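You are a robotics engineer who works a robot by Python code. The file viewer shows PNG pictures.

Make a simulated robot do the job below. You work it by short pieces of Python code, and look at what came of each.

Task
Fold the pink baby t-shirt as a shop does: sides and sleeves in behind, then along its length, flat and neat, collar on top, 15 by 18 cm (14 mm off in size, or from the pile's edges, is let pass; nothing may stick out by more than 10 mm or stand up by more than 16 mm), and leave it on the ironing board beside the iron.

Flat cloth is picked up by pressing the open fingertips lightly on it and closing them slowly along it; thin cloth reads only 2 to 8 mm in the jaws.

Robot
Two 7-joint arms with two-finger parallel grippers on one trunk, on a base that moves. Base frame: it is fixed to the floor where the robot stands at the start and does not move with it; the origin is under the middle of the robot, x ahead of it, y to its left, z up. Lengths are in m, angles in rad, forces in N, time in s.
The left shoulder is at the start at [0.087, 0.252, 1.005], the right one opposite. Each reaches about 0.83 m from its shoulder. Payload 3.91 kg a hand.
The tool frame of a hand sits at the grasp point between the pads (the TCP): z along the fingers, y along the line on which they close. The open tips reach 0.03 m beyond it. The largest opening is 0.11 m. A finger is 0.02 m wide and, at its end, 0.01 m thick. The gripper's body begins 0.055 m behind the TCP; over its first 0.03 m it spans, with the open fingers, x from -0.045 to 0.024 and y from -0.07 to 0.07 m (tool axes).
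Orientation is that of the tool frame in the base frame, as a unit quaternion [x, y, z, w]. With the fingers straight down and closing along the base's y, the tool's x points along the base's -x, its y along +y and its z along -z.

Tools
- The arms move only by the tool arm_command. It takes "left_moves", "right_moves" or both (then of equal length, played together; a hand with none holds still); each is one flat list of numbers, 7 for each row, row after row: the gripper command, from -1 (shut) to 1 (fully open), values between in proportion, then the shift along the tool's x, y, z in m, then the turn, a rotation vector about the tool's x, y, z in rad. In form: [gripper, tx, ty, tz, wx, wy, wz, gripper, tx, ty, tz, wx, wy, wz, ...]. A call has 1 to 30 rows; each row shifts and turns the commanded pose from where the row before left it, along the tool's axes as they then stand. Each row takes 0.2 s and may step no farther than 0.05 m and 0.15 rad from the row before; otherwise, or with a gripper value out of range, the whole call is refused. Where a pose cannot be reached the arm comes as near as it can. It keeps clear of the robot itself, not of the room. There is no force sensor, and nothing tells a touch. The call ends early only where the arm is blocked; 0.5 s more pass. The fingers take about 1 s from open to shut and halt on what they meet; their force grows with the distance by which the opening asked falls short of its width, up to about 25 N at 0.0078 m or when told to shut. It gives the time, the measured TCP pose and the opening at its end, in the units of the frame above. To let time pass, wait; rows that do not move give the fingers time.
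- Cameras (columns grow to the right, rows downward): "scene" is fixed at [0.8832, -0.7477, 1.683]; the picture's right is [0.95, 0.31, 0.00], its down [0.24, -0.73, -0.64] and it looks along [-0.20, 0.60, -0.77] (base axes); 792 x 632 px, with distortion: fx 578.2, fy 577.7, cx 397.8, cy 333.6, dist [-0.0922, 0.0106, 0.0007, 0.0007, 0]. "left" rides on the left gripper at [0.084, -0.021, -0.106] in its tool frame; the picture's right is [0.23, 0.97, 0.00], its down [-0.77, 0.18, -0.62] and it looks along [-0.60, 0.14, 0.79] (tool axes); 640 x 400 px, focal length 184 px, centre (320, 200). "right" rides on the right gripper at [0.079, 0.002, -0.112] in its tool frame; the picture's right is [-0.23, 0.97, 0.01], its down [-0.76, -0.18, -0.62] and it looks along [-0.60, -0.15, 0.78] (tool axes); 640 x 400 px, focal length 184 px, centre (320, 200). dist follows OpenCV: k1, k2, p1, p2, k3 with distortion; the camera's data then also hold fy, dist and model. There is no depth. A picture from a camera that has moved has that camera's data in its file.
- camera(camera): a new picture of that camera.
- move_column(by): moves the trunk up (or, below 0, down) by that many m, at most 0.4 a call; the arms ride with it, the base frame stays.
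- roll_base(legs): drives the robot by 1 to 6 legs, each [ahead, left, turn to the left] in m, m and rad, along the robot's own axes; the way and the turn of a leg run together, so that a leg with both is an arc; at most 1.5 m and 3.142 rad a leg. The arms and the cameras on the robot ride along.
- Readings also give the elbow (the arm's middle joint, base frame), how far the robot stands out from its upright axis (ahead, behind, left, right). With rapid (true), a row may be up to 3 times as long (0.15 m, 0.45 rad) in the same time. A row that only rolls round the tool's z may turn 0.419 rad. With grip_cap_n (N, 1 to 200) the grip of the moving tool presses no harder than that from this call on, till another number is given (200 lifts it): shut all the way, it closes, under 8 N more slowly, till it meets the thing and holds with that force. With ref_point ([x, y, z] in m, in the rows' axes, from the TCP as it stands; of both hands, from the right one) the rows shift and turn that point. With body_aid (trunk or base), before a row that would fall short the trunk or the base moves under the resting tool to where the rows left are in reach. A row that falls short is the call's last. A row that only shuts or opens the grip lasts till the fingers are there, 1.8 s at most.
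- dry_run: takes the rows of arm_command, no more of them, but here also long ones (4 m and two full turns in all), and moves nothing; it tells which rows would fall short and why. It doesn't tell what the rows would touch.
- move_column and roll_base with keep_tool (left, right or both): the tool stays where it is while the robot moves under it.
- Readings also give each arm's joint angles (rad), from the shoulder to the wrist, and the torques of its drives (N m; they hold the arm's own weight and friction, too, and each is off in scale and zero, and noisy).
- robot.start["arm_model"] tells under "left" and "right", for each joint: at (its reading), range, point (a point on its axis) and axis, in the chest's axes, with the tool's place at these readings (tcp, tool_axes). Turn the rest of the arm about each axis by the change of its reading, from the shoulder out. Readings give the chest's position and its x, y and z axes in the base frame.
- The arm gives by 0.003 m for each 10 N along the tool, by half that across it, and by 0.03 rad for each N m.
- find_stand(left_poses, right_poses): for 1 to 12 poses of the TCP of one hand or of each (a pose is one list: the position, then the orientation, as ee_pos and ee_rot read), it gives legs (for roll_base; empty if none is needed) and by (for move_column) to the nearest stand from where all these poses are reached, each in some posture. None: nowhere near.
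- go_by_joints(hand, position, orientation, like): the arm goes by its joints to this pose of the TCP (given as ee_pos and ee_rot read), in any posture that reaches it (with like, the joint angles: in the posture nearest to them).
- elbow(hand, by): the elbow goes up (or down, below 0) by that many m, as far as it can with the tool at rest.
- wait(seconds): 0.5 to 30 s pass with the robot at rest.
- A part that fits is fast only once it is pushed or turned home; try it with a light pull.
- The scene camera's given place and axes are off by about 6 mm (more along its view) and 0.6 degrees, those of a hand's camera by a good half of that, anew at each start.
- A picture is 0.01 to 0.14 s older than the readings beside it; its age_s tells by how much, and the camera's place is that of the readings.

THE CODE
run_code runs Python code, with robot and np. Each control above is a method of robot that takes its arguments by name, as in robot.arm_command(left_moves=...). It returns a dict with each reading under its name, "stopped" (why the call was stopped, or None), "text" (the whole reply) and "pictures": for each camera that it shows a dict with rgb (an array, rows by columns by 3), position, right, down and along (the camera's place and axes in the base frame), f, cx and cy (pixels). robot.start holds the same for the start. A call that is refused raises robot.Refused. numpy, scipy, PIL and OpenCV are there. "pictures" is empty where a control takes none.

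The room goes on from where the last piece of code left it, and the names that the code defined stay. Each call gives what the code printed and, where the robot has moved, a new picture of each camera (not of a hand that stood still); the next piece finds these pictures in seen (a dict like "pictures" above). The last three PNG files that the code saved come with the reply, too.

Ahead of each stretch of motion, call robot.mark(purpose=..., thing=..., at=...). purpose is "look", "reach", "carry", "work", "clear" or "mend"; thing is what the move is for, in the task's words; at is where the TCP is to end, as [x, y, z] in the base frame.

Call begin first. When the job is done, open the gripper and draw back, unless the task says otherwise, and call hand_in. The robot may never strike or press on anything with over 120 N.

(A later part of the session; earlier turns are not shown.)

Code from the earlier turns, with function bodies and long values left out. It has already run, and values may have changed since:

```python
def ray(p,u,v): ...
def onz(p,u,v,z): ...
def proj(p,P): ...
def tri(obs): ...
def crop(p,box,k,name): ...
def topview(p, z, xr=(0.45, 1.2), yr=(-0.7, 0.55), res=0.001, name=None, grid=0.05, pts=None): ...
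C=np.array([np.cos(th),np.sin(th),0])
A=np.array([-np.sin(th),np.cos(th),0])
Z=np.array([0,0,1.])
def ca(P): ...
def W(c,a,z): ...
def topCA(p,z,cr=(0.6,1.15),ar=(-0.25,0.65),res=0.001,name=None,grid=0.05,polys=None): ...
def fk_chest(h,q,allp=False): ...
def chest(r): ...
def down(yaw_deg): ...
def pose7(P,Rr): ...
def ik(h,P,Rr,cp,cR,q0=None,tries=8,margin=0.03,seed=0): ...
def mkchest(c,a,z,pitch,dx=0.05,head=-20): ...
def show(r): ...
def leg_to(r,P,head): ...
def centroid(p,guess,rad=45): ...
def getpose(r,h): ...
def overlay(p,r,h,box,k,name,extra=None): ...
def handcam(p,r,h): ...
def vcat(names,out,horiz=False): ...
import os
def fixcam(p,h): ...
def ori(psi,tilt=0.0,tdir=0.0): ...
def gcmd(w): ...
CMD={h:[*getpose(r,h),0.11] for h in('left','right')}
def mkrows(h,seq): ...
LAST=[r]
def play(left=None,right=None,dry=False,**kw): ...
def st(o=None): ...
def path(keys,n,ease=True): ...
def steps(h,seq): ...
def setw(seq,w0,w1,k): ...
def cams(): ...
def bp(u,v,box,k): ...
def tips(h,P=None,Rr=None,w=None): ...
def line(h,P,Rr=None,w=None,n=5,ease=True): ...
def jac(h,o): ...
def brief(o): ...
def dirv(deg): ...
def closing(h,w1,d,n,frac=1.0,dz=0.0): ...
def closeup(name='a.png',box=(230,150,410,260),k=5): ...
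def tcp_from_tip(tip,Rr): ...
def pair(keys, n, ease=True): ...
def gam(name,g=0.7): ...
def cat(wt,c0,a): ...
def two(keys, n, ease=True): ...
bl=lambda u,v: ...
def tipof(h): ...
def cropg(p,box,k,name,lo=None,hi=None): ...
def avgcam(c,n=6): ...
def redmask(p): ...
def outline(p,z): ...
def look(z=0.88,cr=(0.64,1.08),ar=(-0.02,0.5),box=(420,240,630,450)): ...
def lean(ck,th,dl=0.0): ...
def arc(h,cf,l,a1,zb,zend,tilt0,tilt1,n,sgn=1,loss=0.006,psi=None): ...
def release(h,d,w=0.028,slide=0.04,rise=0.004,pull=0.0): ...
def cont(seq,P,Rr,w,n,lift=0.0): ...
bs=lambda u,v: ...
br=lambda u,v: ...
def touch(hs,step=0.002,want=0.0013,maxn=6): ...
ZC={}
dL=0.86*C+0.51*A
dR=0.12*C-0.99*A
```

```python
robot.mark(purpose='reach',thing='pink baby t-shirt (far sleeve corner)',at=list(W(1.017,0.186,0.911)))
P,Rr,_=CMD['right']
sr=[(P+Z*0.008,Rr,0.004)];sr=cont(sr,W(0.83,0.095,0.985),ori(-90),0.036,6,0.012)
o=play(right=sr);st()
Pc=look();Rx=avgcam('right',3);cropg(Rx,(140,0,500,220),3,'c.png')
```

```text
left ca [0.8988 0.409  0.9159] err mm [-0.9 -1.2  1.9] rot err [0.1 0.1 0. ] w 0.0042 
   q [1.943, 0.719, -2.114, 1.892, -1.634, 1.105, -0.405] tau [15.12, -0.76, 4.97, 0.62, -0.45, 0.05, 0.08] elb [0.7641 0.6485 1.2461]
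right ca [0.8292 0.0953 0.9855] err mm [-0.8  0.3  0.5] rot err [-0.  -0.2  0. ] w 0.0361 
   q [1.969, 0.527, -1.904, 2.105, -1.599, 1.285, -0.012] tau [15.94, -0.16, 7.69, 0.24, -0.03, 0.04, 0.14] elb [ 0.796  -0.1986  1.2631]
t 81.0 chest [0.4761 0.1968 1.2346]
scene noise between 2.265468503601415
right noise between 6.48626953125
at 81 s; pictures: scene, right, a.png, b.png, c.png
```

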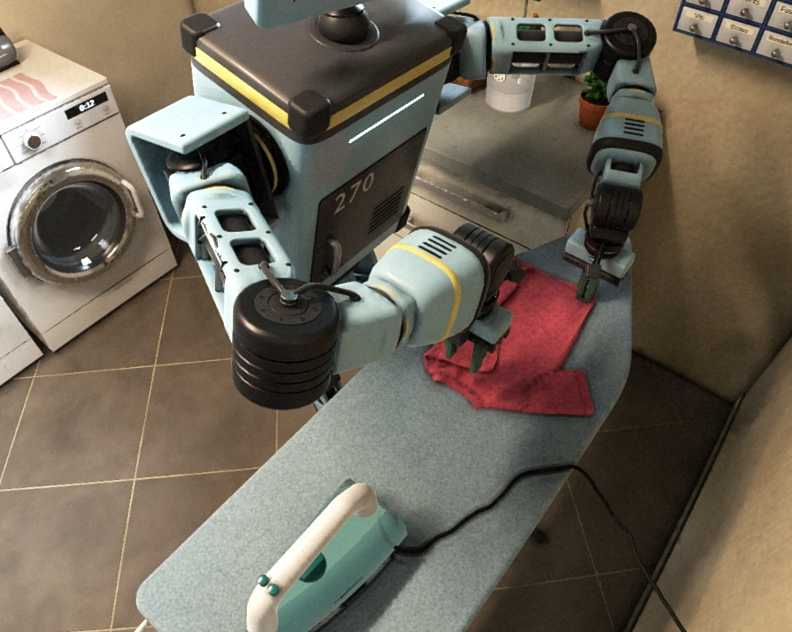

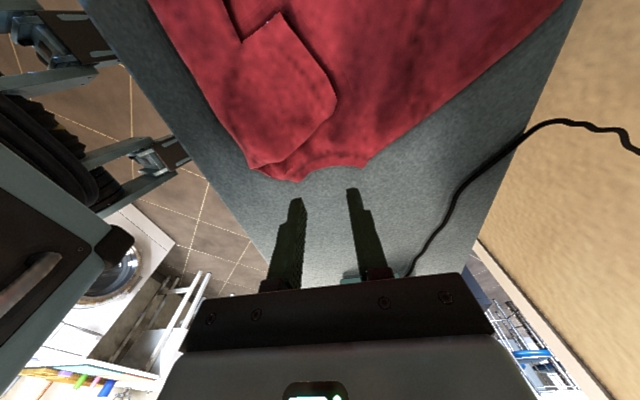

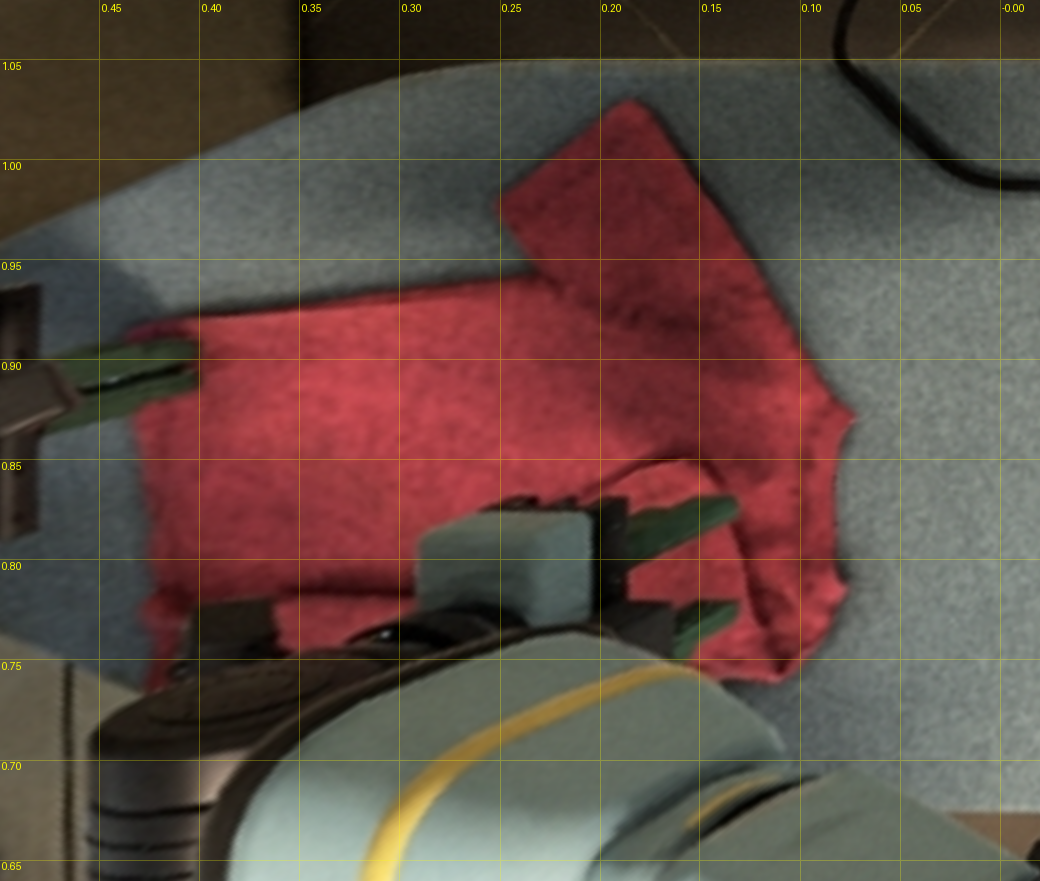

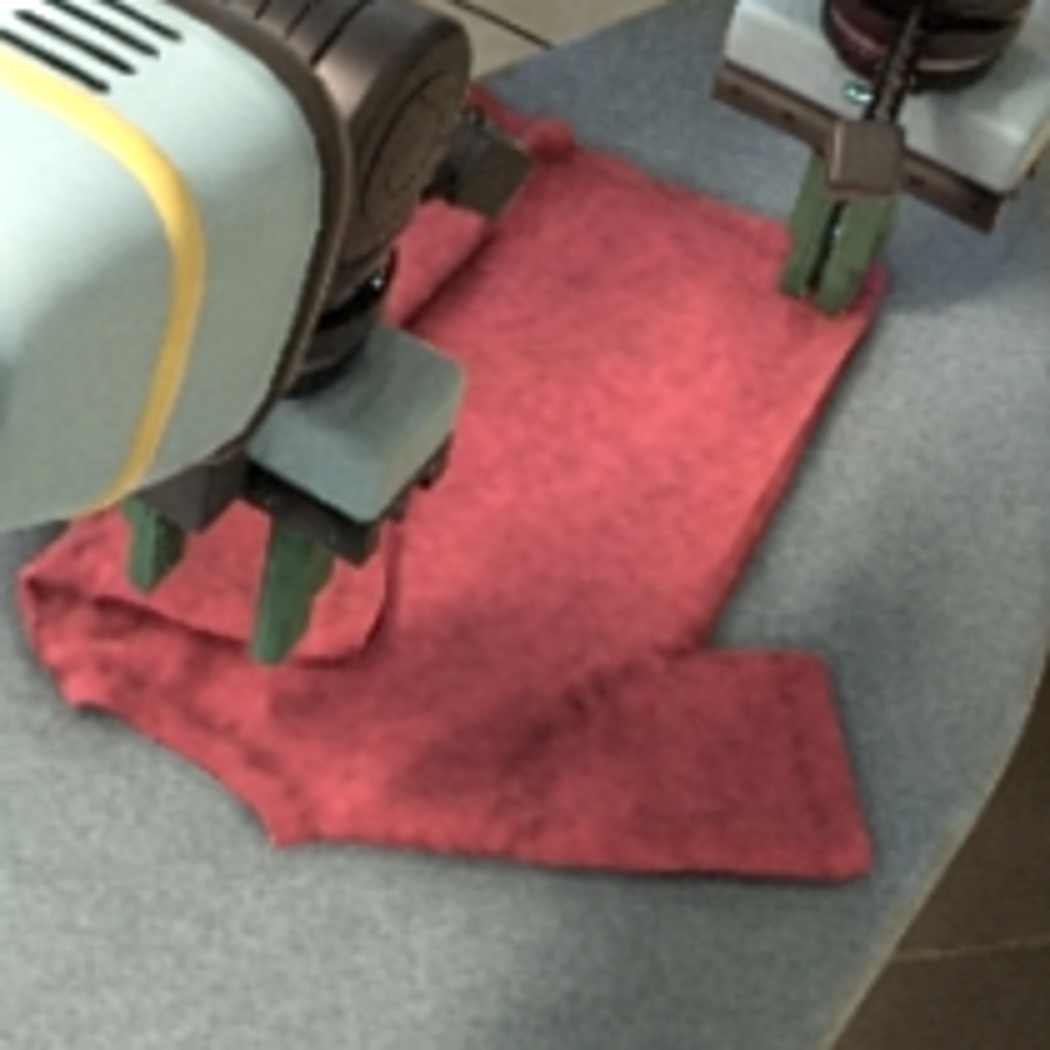

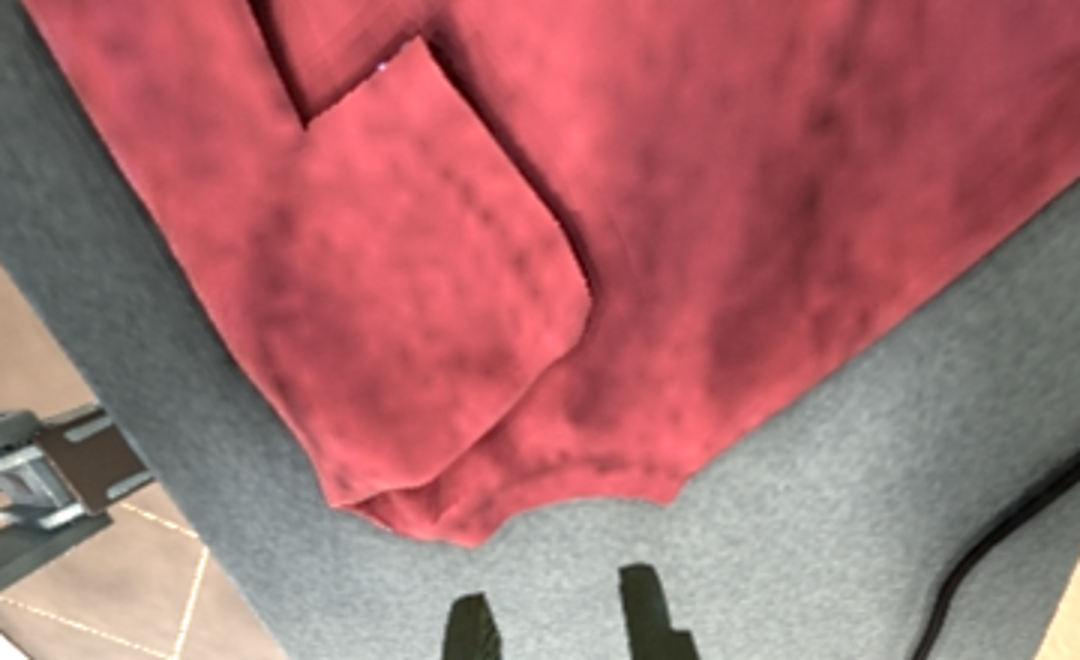

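```python
Lx=avgcam('left',3)
print([ca(onz(Lx,u,v,0.888)) for u,v in((290,100),(290,150),(290,195))])
P,Rr,_=CMD['left']
sl=[(P+Z*0.008,Rr,0.004)];sl=cont(sl,W(0.912,0.411,0.94),ori(94),0.027,7,0.004)
sr=line('right',W(1.018,0.186,0.94),ori(-94),0.035,n=8)
o_=play(sl,sr,dry=True)
if 'every row' in o_['text']:
    o=play(sl,sr);st()
    Rx,Lx=avgcam('right',3),avgcam('left',3)
    topCA(Rx,0.883,cr=(0.90,1.08),ar=(0.10,0.28),res=0.0003,name='a1.png',grid=0.02,polys=tips('right'))
    topCA(Lx,0.888,cr=(0.82,1.00),ar=(0.30,0.48),res=0.0003,name='a2.png',grid=0.02,polys=tips('left'))
    vcat(['a2.png','a1.png'],'a.png',True);os.remove('a1.png');os.remove('a2.png');gam('a.png')
```

```text
left noise between 3.1311484375
[array([0.9305, 0.3437, 0.888 ]), array([0.9267, 0.373 , 0.888 ]), array([0.9219, 0.4098, 0.888 ])]
every row is in reach
left ca [0.9118 0.4106 0.9402] err mm [-0.2 -0.4  0.2] rot err [ 0.1  0.1 -0.3] w 0.0271 
   q [1.977, 0.724, -2.08, 1.869, -1.578, 1.152, -0.386] tau [16.6, -1.97, 6.7, 0.79, 0.19, -0.07, -0.05] elb [0.763  0.6489 1.256 ]
right ca [1.0176 0.1861 0.9407] err mm [-0.4  0.1  0.7] rot err [0.3 0.  0.2] w 0.0352 
   q [1.772, 0.059, -1.826, 1.051, -1.485, 1.319, -0.518] tau [21.32, 0.4, 6.27, -0.84, -0.06, -0.14, 0.08] elb [ 0.8287 -0.0464  1.2041]
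t 83.0 chest [0.4766 0.1969 1.2346]
right noise between 8.858161458333333
left noise between 7.069638020833334
at 83 s; pictures: scene, right, left, a.png
```

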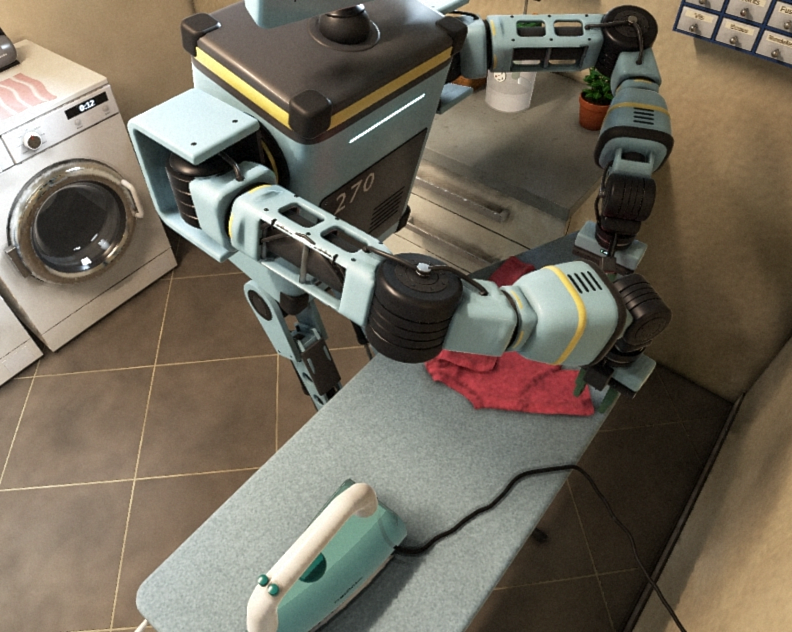

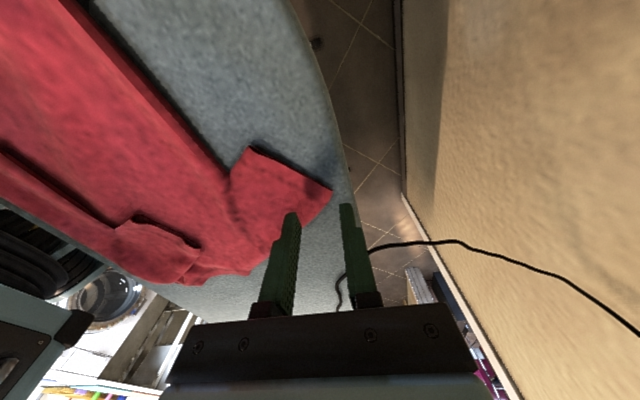

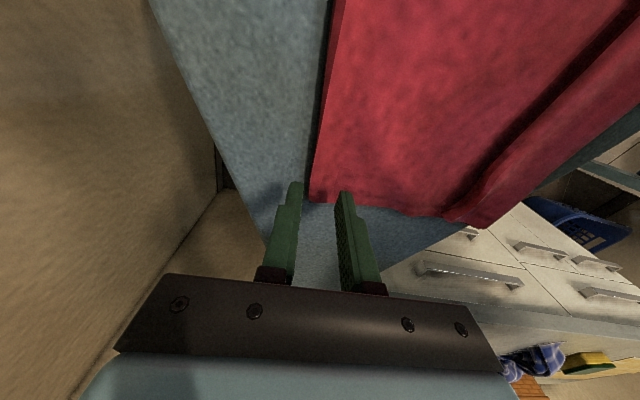

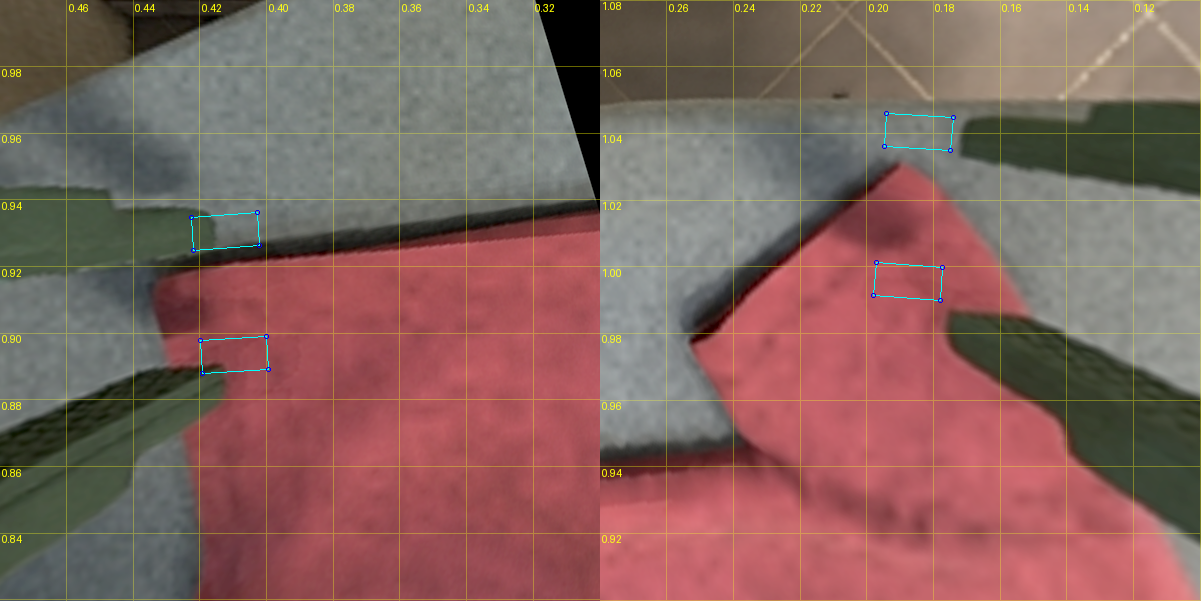

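```python
robot.mark(purpose='reach',thing='pink baby t-shirt (pinch the far sleeve and hem corner)',at=list(W(1.002,0.189,0.910)))
o=play(line('left',W(0.9115,0.411,0.9165),n=4),line('right',W(1.017,0.189,0.9135),n=4))
o=touch(['left','right'],want=0.0016)
P2=closeup('a.png')
```

```text
{'left': (0.9166, np.float64(0.1), 16.82), 'right': (0.9129, np.float64(-0.6), 21.18)}
{'left': (0.9157, np.float64(1.2), 15.64), 'right': (0.9123, np.float64(0.8), 20.24)}
{'left': (0.9155, np.float64(1.4), 14.77), 'right': (0.9116, np.float64(2.1), 17.87)}
at 85 s; pictures: scene, right, left, a.png
```

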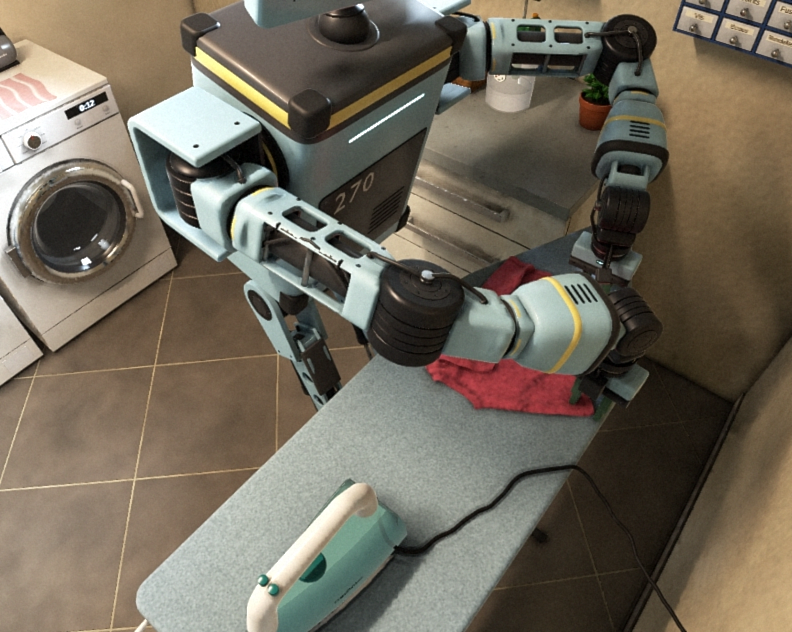

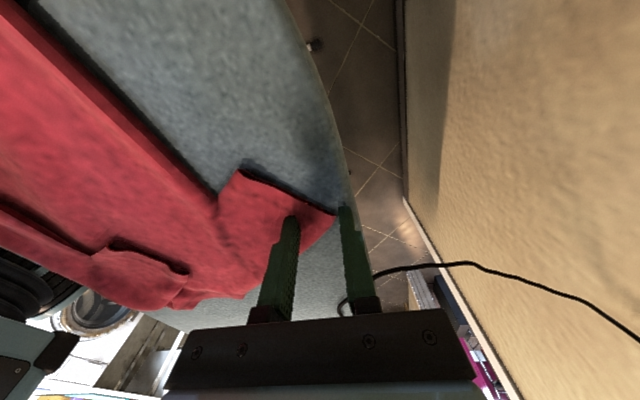

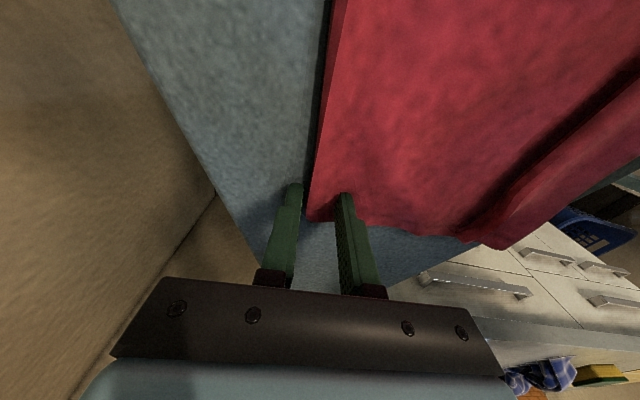

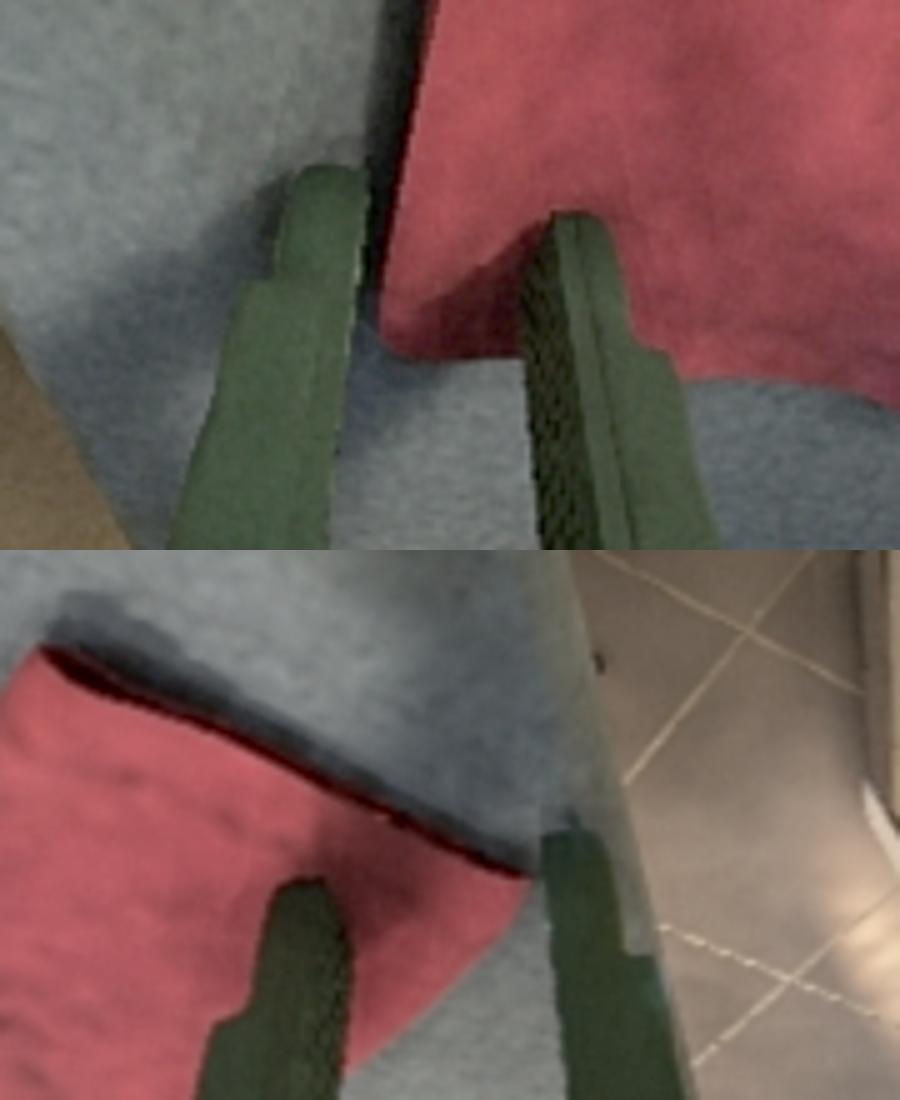

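```python
a_=closing('left',0.004,dirv(184),6);b_=closing('right',0.004,dirv(176),6)
a_+=[(a_[-1][0],a_[-1][1],0.0)];b_+=[(b_[-1][0],b_[-1][1],0.0)]
o=play(a_,b_);st()
P2=closeup('a.png')
```

```text
left ca [0.9006 0.4094 0.9158] err mm [ 0.6 -0.8  1.7] rot err [-0.  -0.2 -0.1] w 0.0026 
   q [1.932, 0.726, -2.094, 1.89, -1.642, 1.115, -0.342] tau [14.65, -0.86, 4.49, 2.05, 0.37, 0.04, 0.09] elb [0.7635 0.6503 1.2431]
right ca [1.0023 0.1905 0.9116] err mm [0.8 0.4 2.1] rot err [ 0.2 -0.3  0.1] w 0.0024 
   q [1.745, 0.063, -1.874, 1.107, -1.504, 1.253, -0.461] tau [18.21, -0.17, 6.35, -0.45, 0.24, 0.08, 0.08] elb [ 0.8277 -0.049   1.1942]
t 87.3 chest [0.4768 0.197  1.2346]
at 87 s; pictures: scene, right, left, a.png
```

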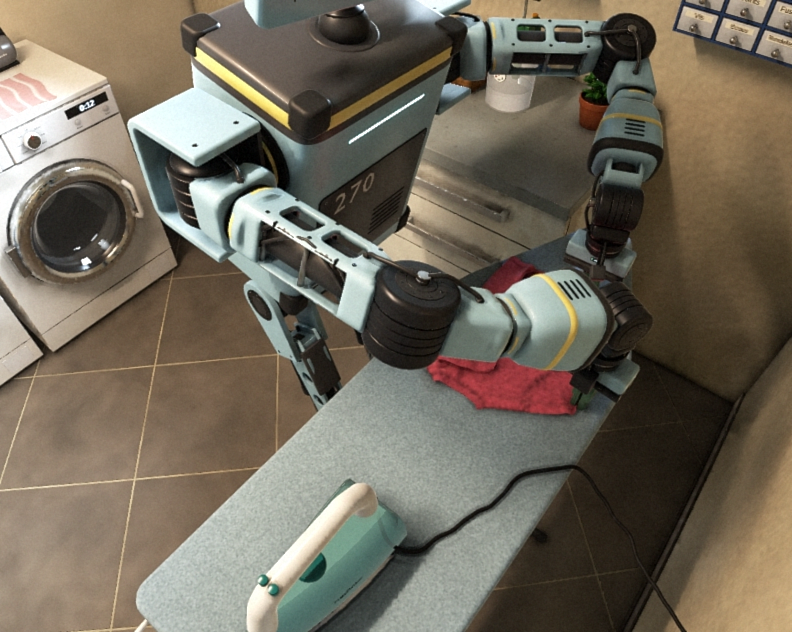

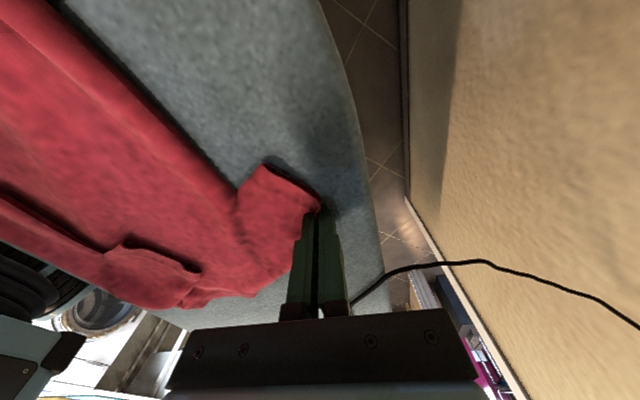

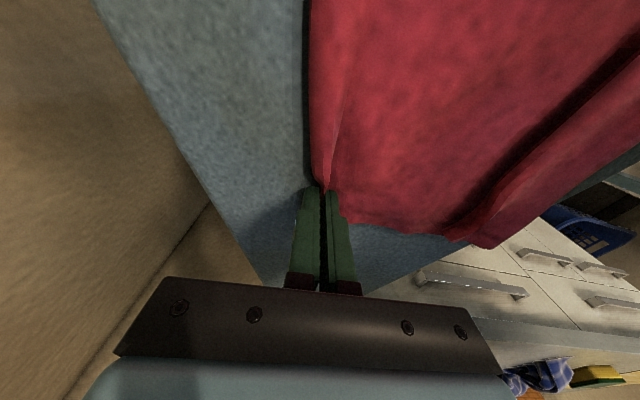

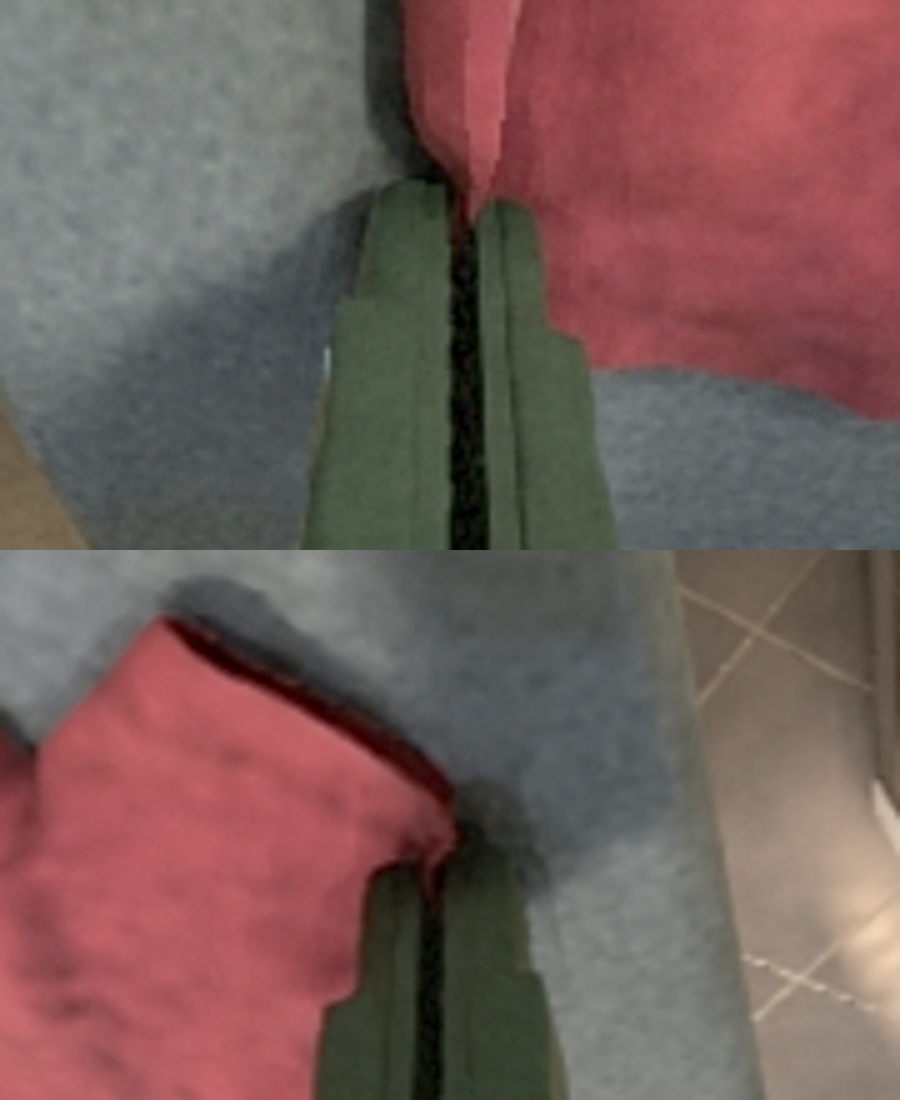

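```python
def arc2(h,cf,l,a1,zb,zend,tilt0,tilt1,psi0,psi1,n,loss=0.004):
    t0=ca(tipof(h));th0=0.0;r0=abs(t0[0]-cf)
    th1=np.pi-np.arcsin(min(0.9,(zend-zb)/(l-loss)));out=[]
    u=np.arange(1,n+1)/n;u=0.5*u+0.5*(0.5-0.5*np.cos(np.pi*u))
    for x in u:
        th=th0+(th1-th0)*x
        rr=l*(1-(0.06 if th<np.pi/2 else 0.02)*np.sin(2*th)**2)-loss*np.clip((th-np.pi/4)/(np.pi*0.7),0,1)+(r0-l)*max(0,1-4*x)
        Rr=ori(psi0+(psi1-psi0)*x,tilt0+(tilt1-tilt0)*x,0)
        out.append((tcp_from_tip(W(cf+rr*np.cos(th),t0[1]+(a1-t0[1])*x,zb+rr*np.sin(th)),Rr),Rr,0.0))
    return out
sl=arc2('left',0.875,0.026,0.407,0.888,0.900,0,24,94,93,20,loss=0.001)
sr=arc2('right',0.884,0.117,0.177,0.883,0.903,0,24,-94,-87,20,loss=0.002)
for i in(0,4,9,14,19):print(ca(sl[i][0]+sl[i][1].apply([0,0,.03])),ca(sr[i][0]+sr[i][1].apply([0,0,.03])))
o_=play(sl,sr,dry=True)
if 'every row' in o_['text']:
    robot.mark(purpose='work',thing='pink baby t-shirt (fold the far side and sleeve in)',at=list(sr[-1][0]))
    o=play(sl[:9],sr[:9]);st();Pc=look();closeup('c.png',(200,60,440,230),4)
```

```text
[0.9    0.4101 0.8899] [1.0008 0.1897 0.8928]
[0.8963 0.4096 0.9003] [0.9765 0.1875 0.9446]
[0.8813 0.4086 0.9126] [0.8941 0.1836 0.9987]
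[0.862  0.4076 0.9093] [0.8022 0.1796 0.9612]
[0.8533 0.407  0.8999] [0.771 0.177 0.903]
every row is in reach
left ca [0.8794 0.408  0.9398] err mm [-0.3 -0.8 -0.5] rot err [-0.   0.1 -0.1] w 0.0026 
   q [1.998, 0.799, -2.129, 2.119, -1.892, 1.1, -0.108] tau [16.09, -1.65, 6.85, 2.13, -0.03, 0.01, 0.15] elb [0.7459 0.6694 1.2591]
right ca [0.91   0.1844 1.0222] err mm [ 0.1 -0.  -0.5] rot err [ 0.2 -0.  -0.1] w 0.0024 
   q [2.005, 0.253, -1.841, 1.78, -1.627, 1.302, -0.021] tau [18.15, 0.55, 9.09, -1.56, -0.15, -0.04, -0.02] elb [ 0.8205 -0.1112  1.283 ]
t 89.6 chest [0.4764 0.1969 1.2353]
scene noise between 2.263448701146486
at 90 s; pictures: scene, right, left, a.png, b.png, c.png
```

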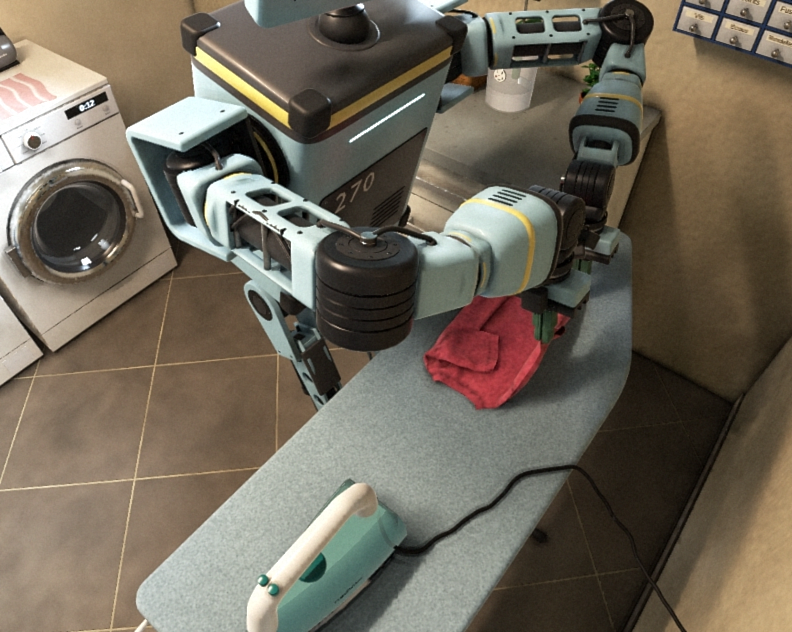

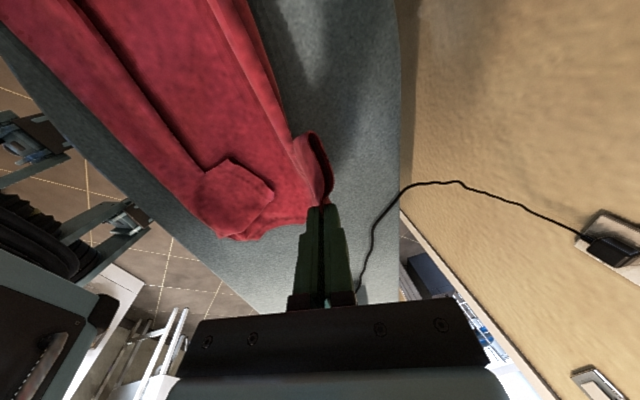

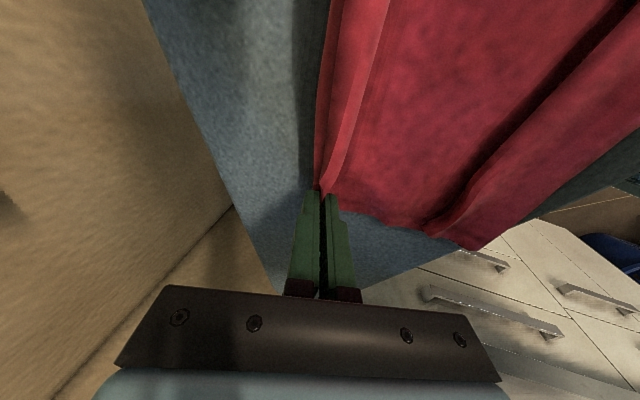

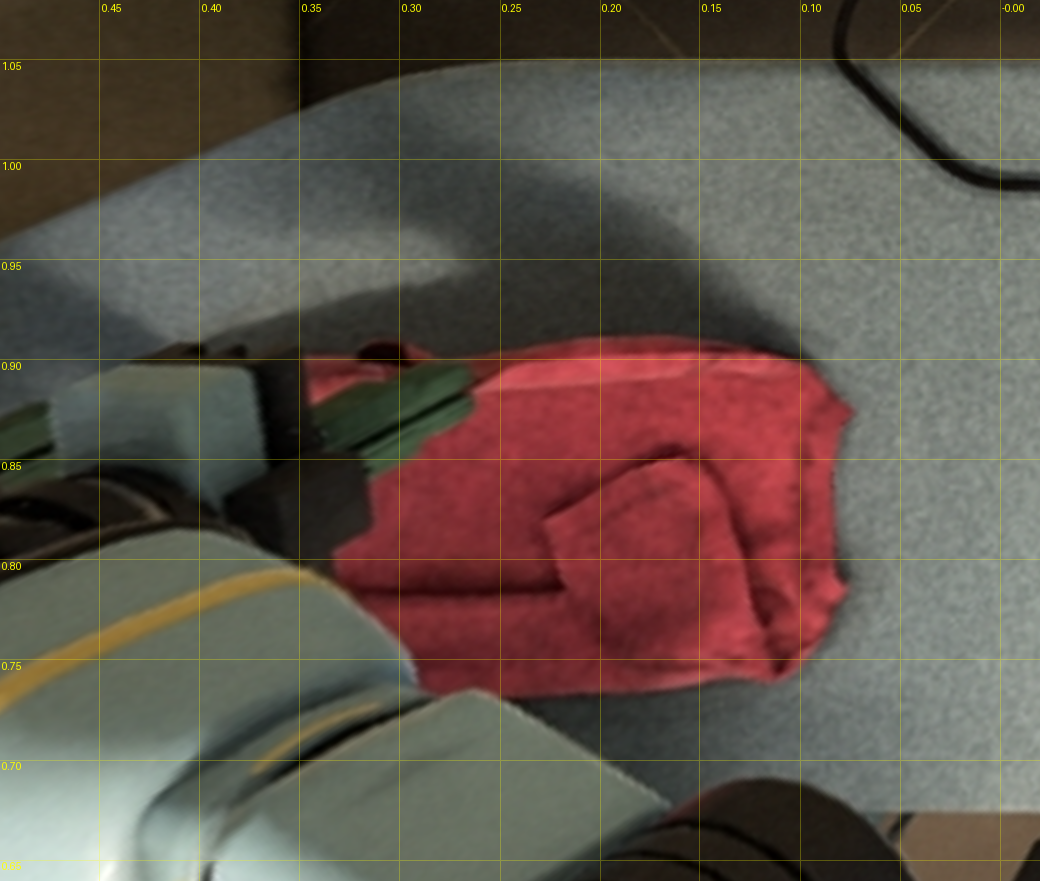

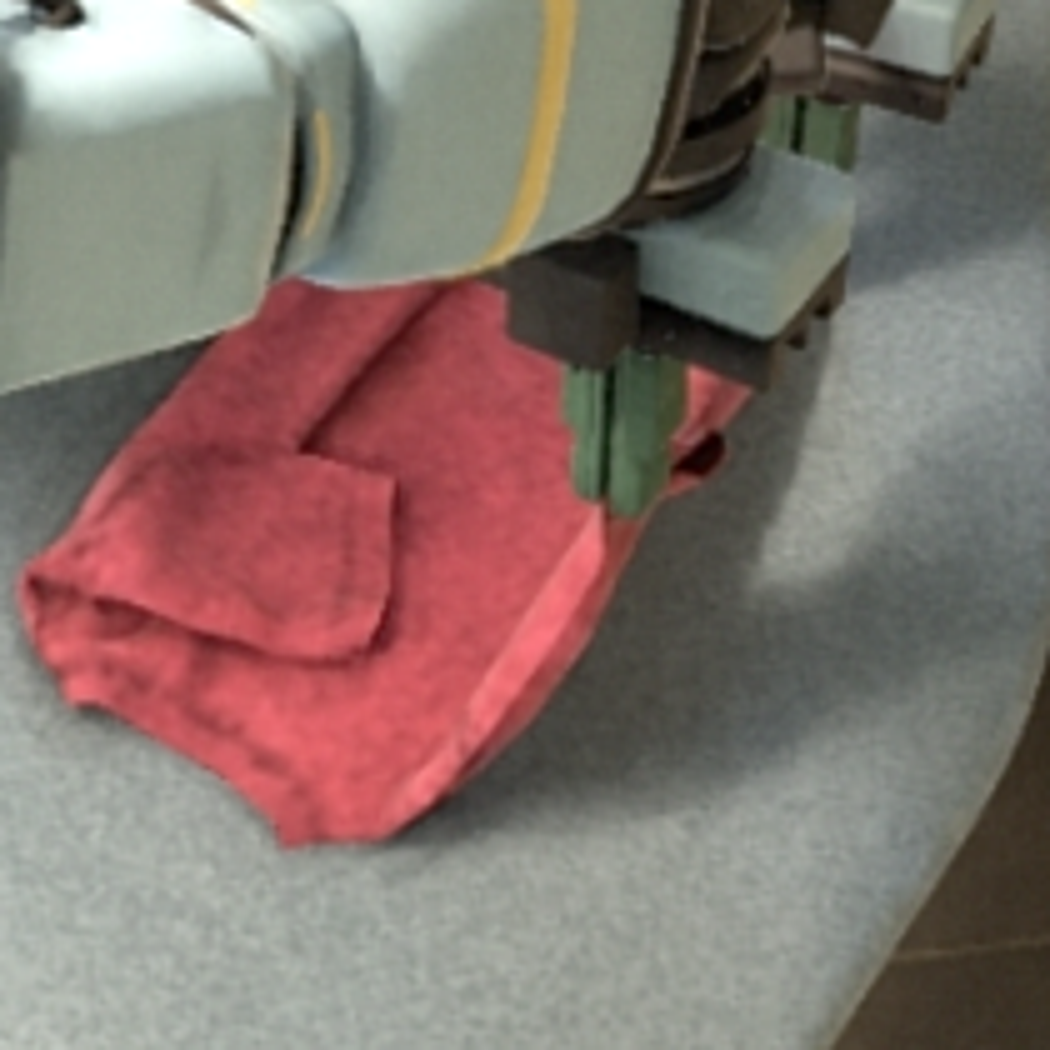

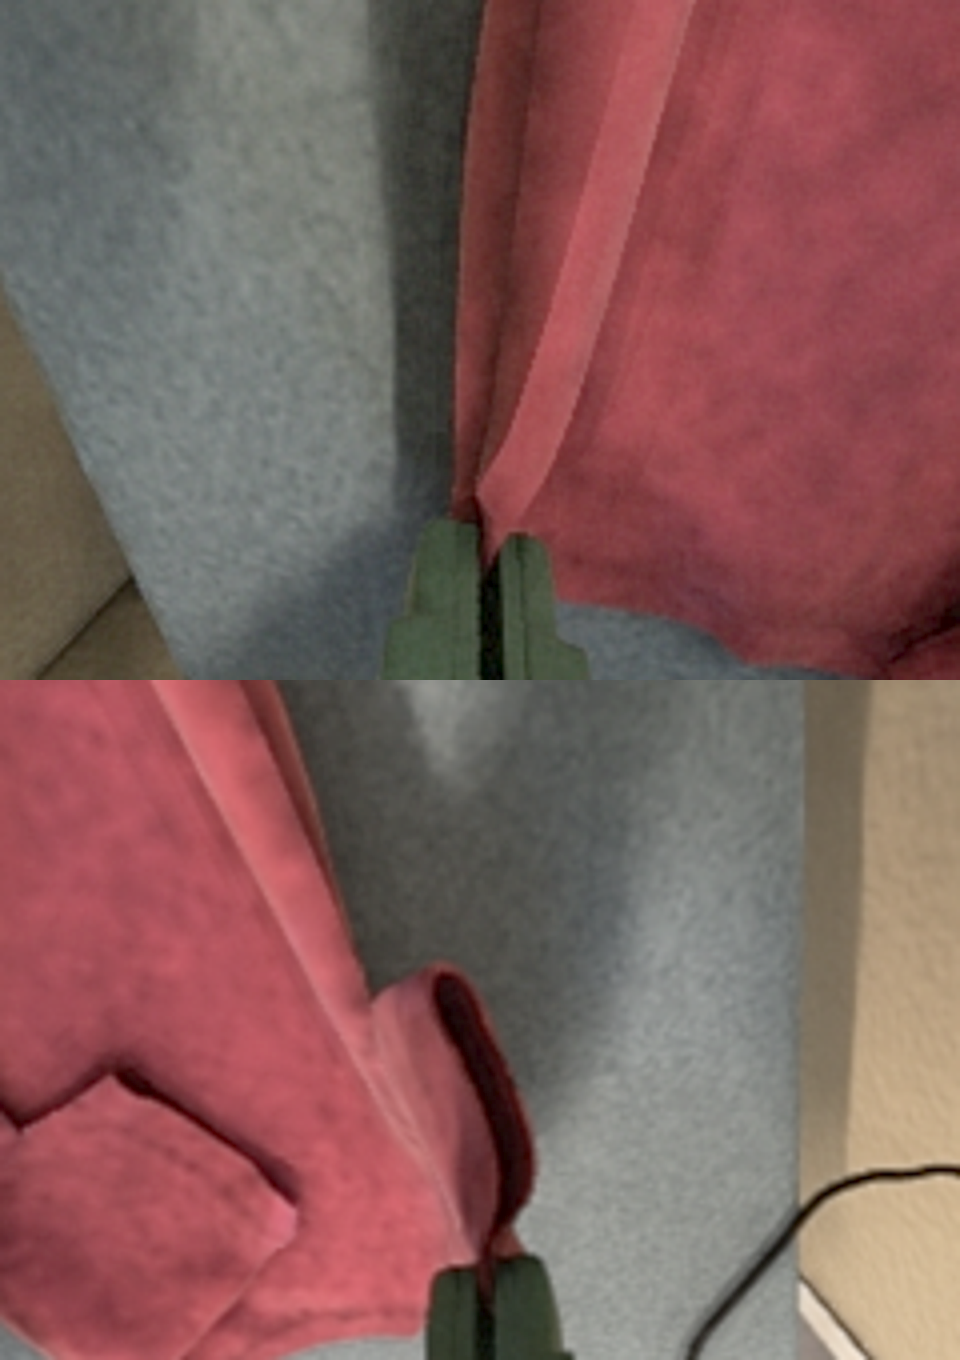

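```python
o=play(sl[9:],sr[9:]);st();Pc=look()
Rx,Lx=avgcam('right',3),avgcam('left',3)
topCA(Rx,0.892,cr=(0.68,0.96),ar=(0.04,0.30),res=0.0005,name='a1.png',grid=0.02);topCA(Lx,0.893,cr=(0.68,0.96),ar=(0.24,0.48),res=0.0005,name='a2.png',grid=0.02)
vcat(['a2.png','a1.png'],'c.png',True);os.remove('a1.png');os.remove('a2.png');gam('c.png')
```

```text
left ca [0.8411 0.4061 0.9271] err mm [ 0.1 -0.9 -0.2] rot err [0.3 0.2 0. ] w 0.0026 
   q [1.927, 0.845, -2.196, 2.358, -2.379, 1.185, 0.236] tau [13.03, -1.64, 5.35, 3.05, -0.29, 0.05, -0.01] elb [0.7364 0.681  1.238 ]
right ca [0.7589 0.1775 0.93  ] err mm [ 0.1  0.5 -0.4] rot err [ 0.1  0.2 -0. ] w 0.0024 
   q [1.904, 0.077, -2.093, 2.274, -2.185, 1.403, 0.716] tau [13.97, 0.77, 6.8, 1.49, -0.39, 0.17, 0.05] elb [ 0.829  -0.0558  1.243 ]
t 92.3 chest [0.4765 0.1968 1.2354]
scene noise between 2.2656110152154456
right noise between 1.2039401041666666
left noise between 4.708010416666666
at 92 s; pictures: scene, right, left, a.png, b.png, c.png
```

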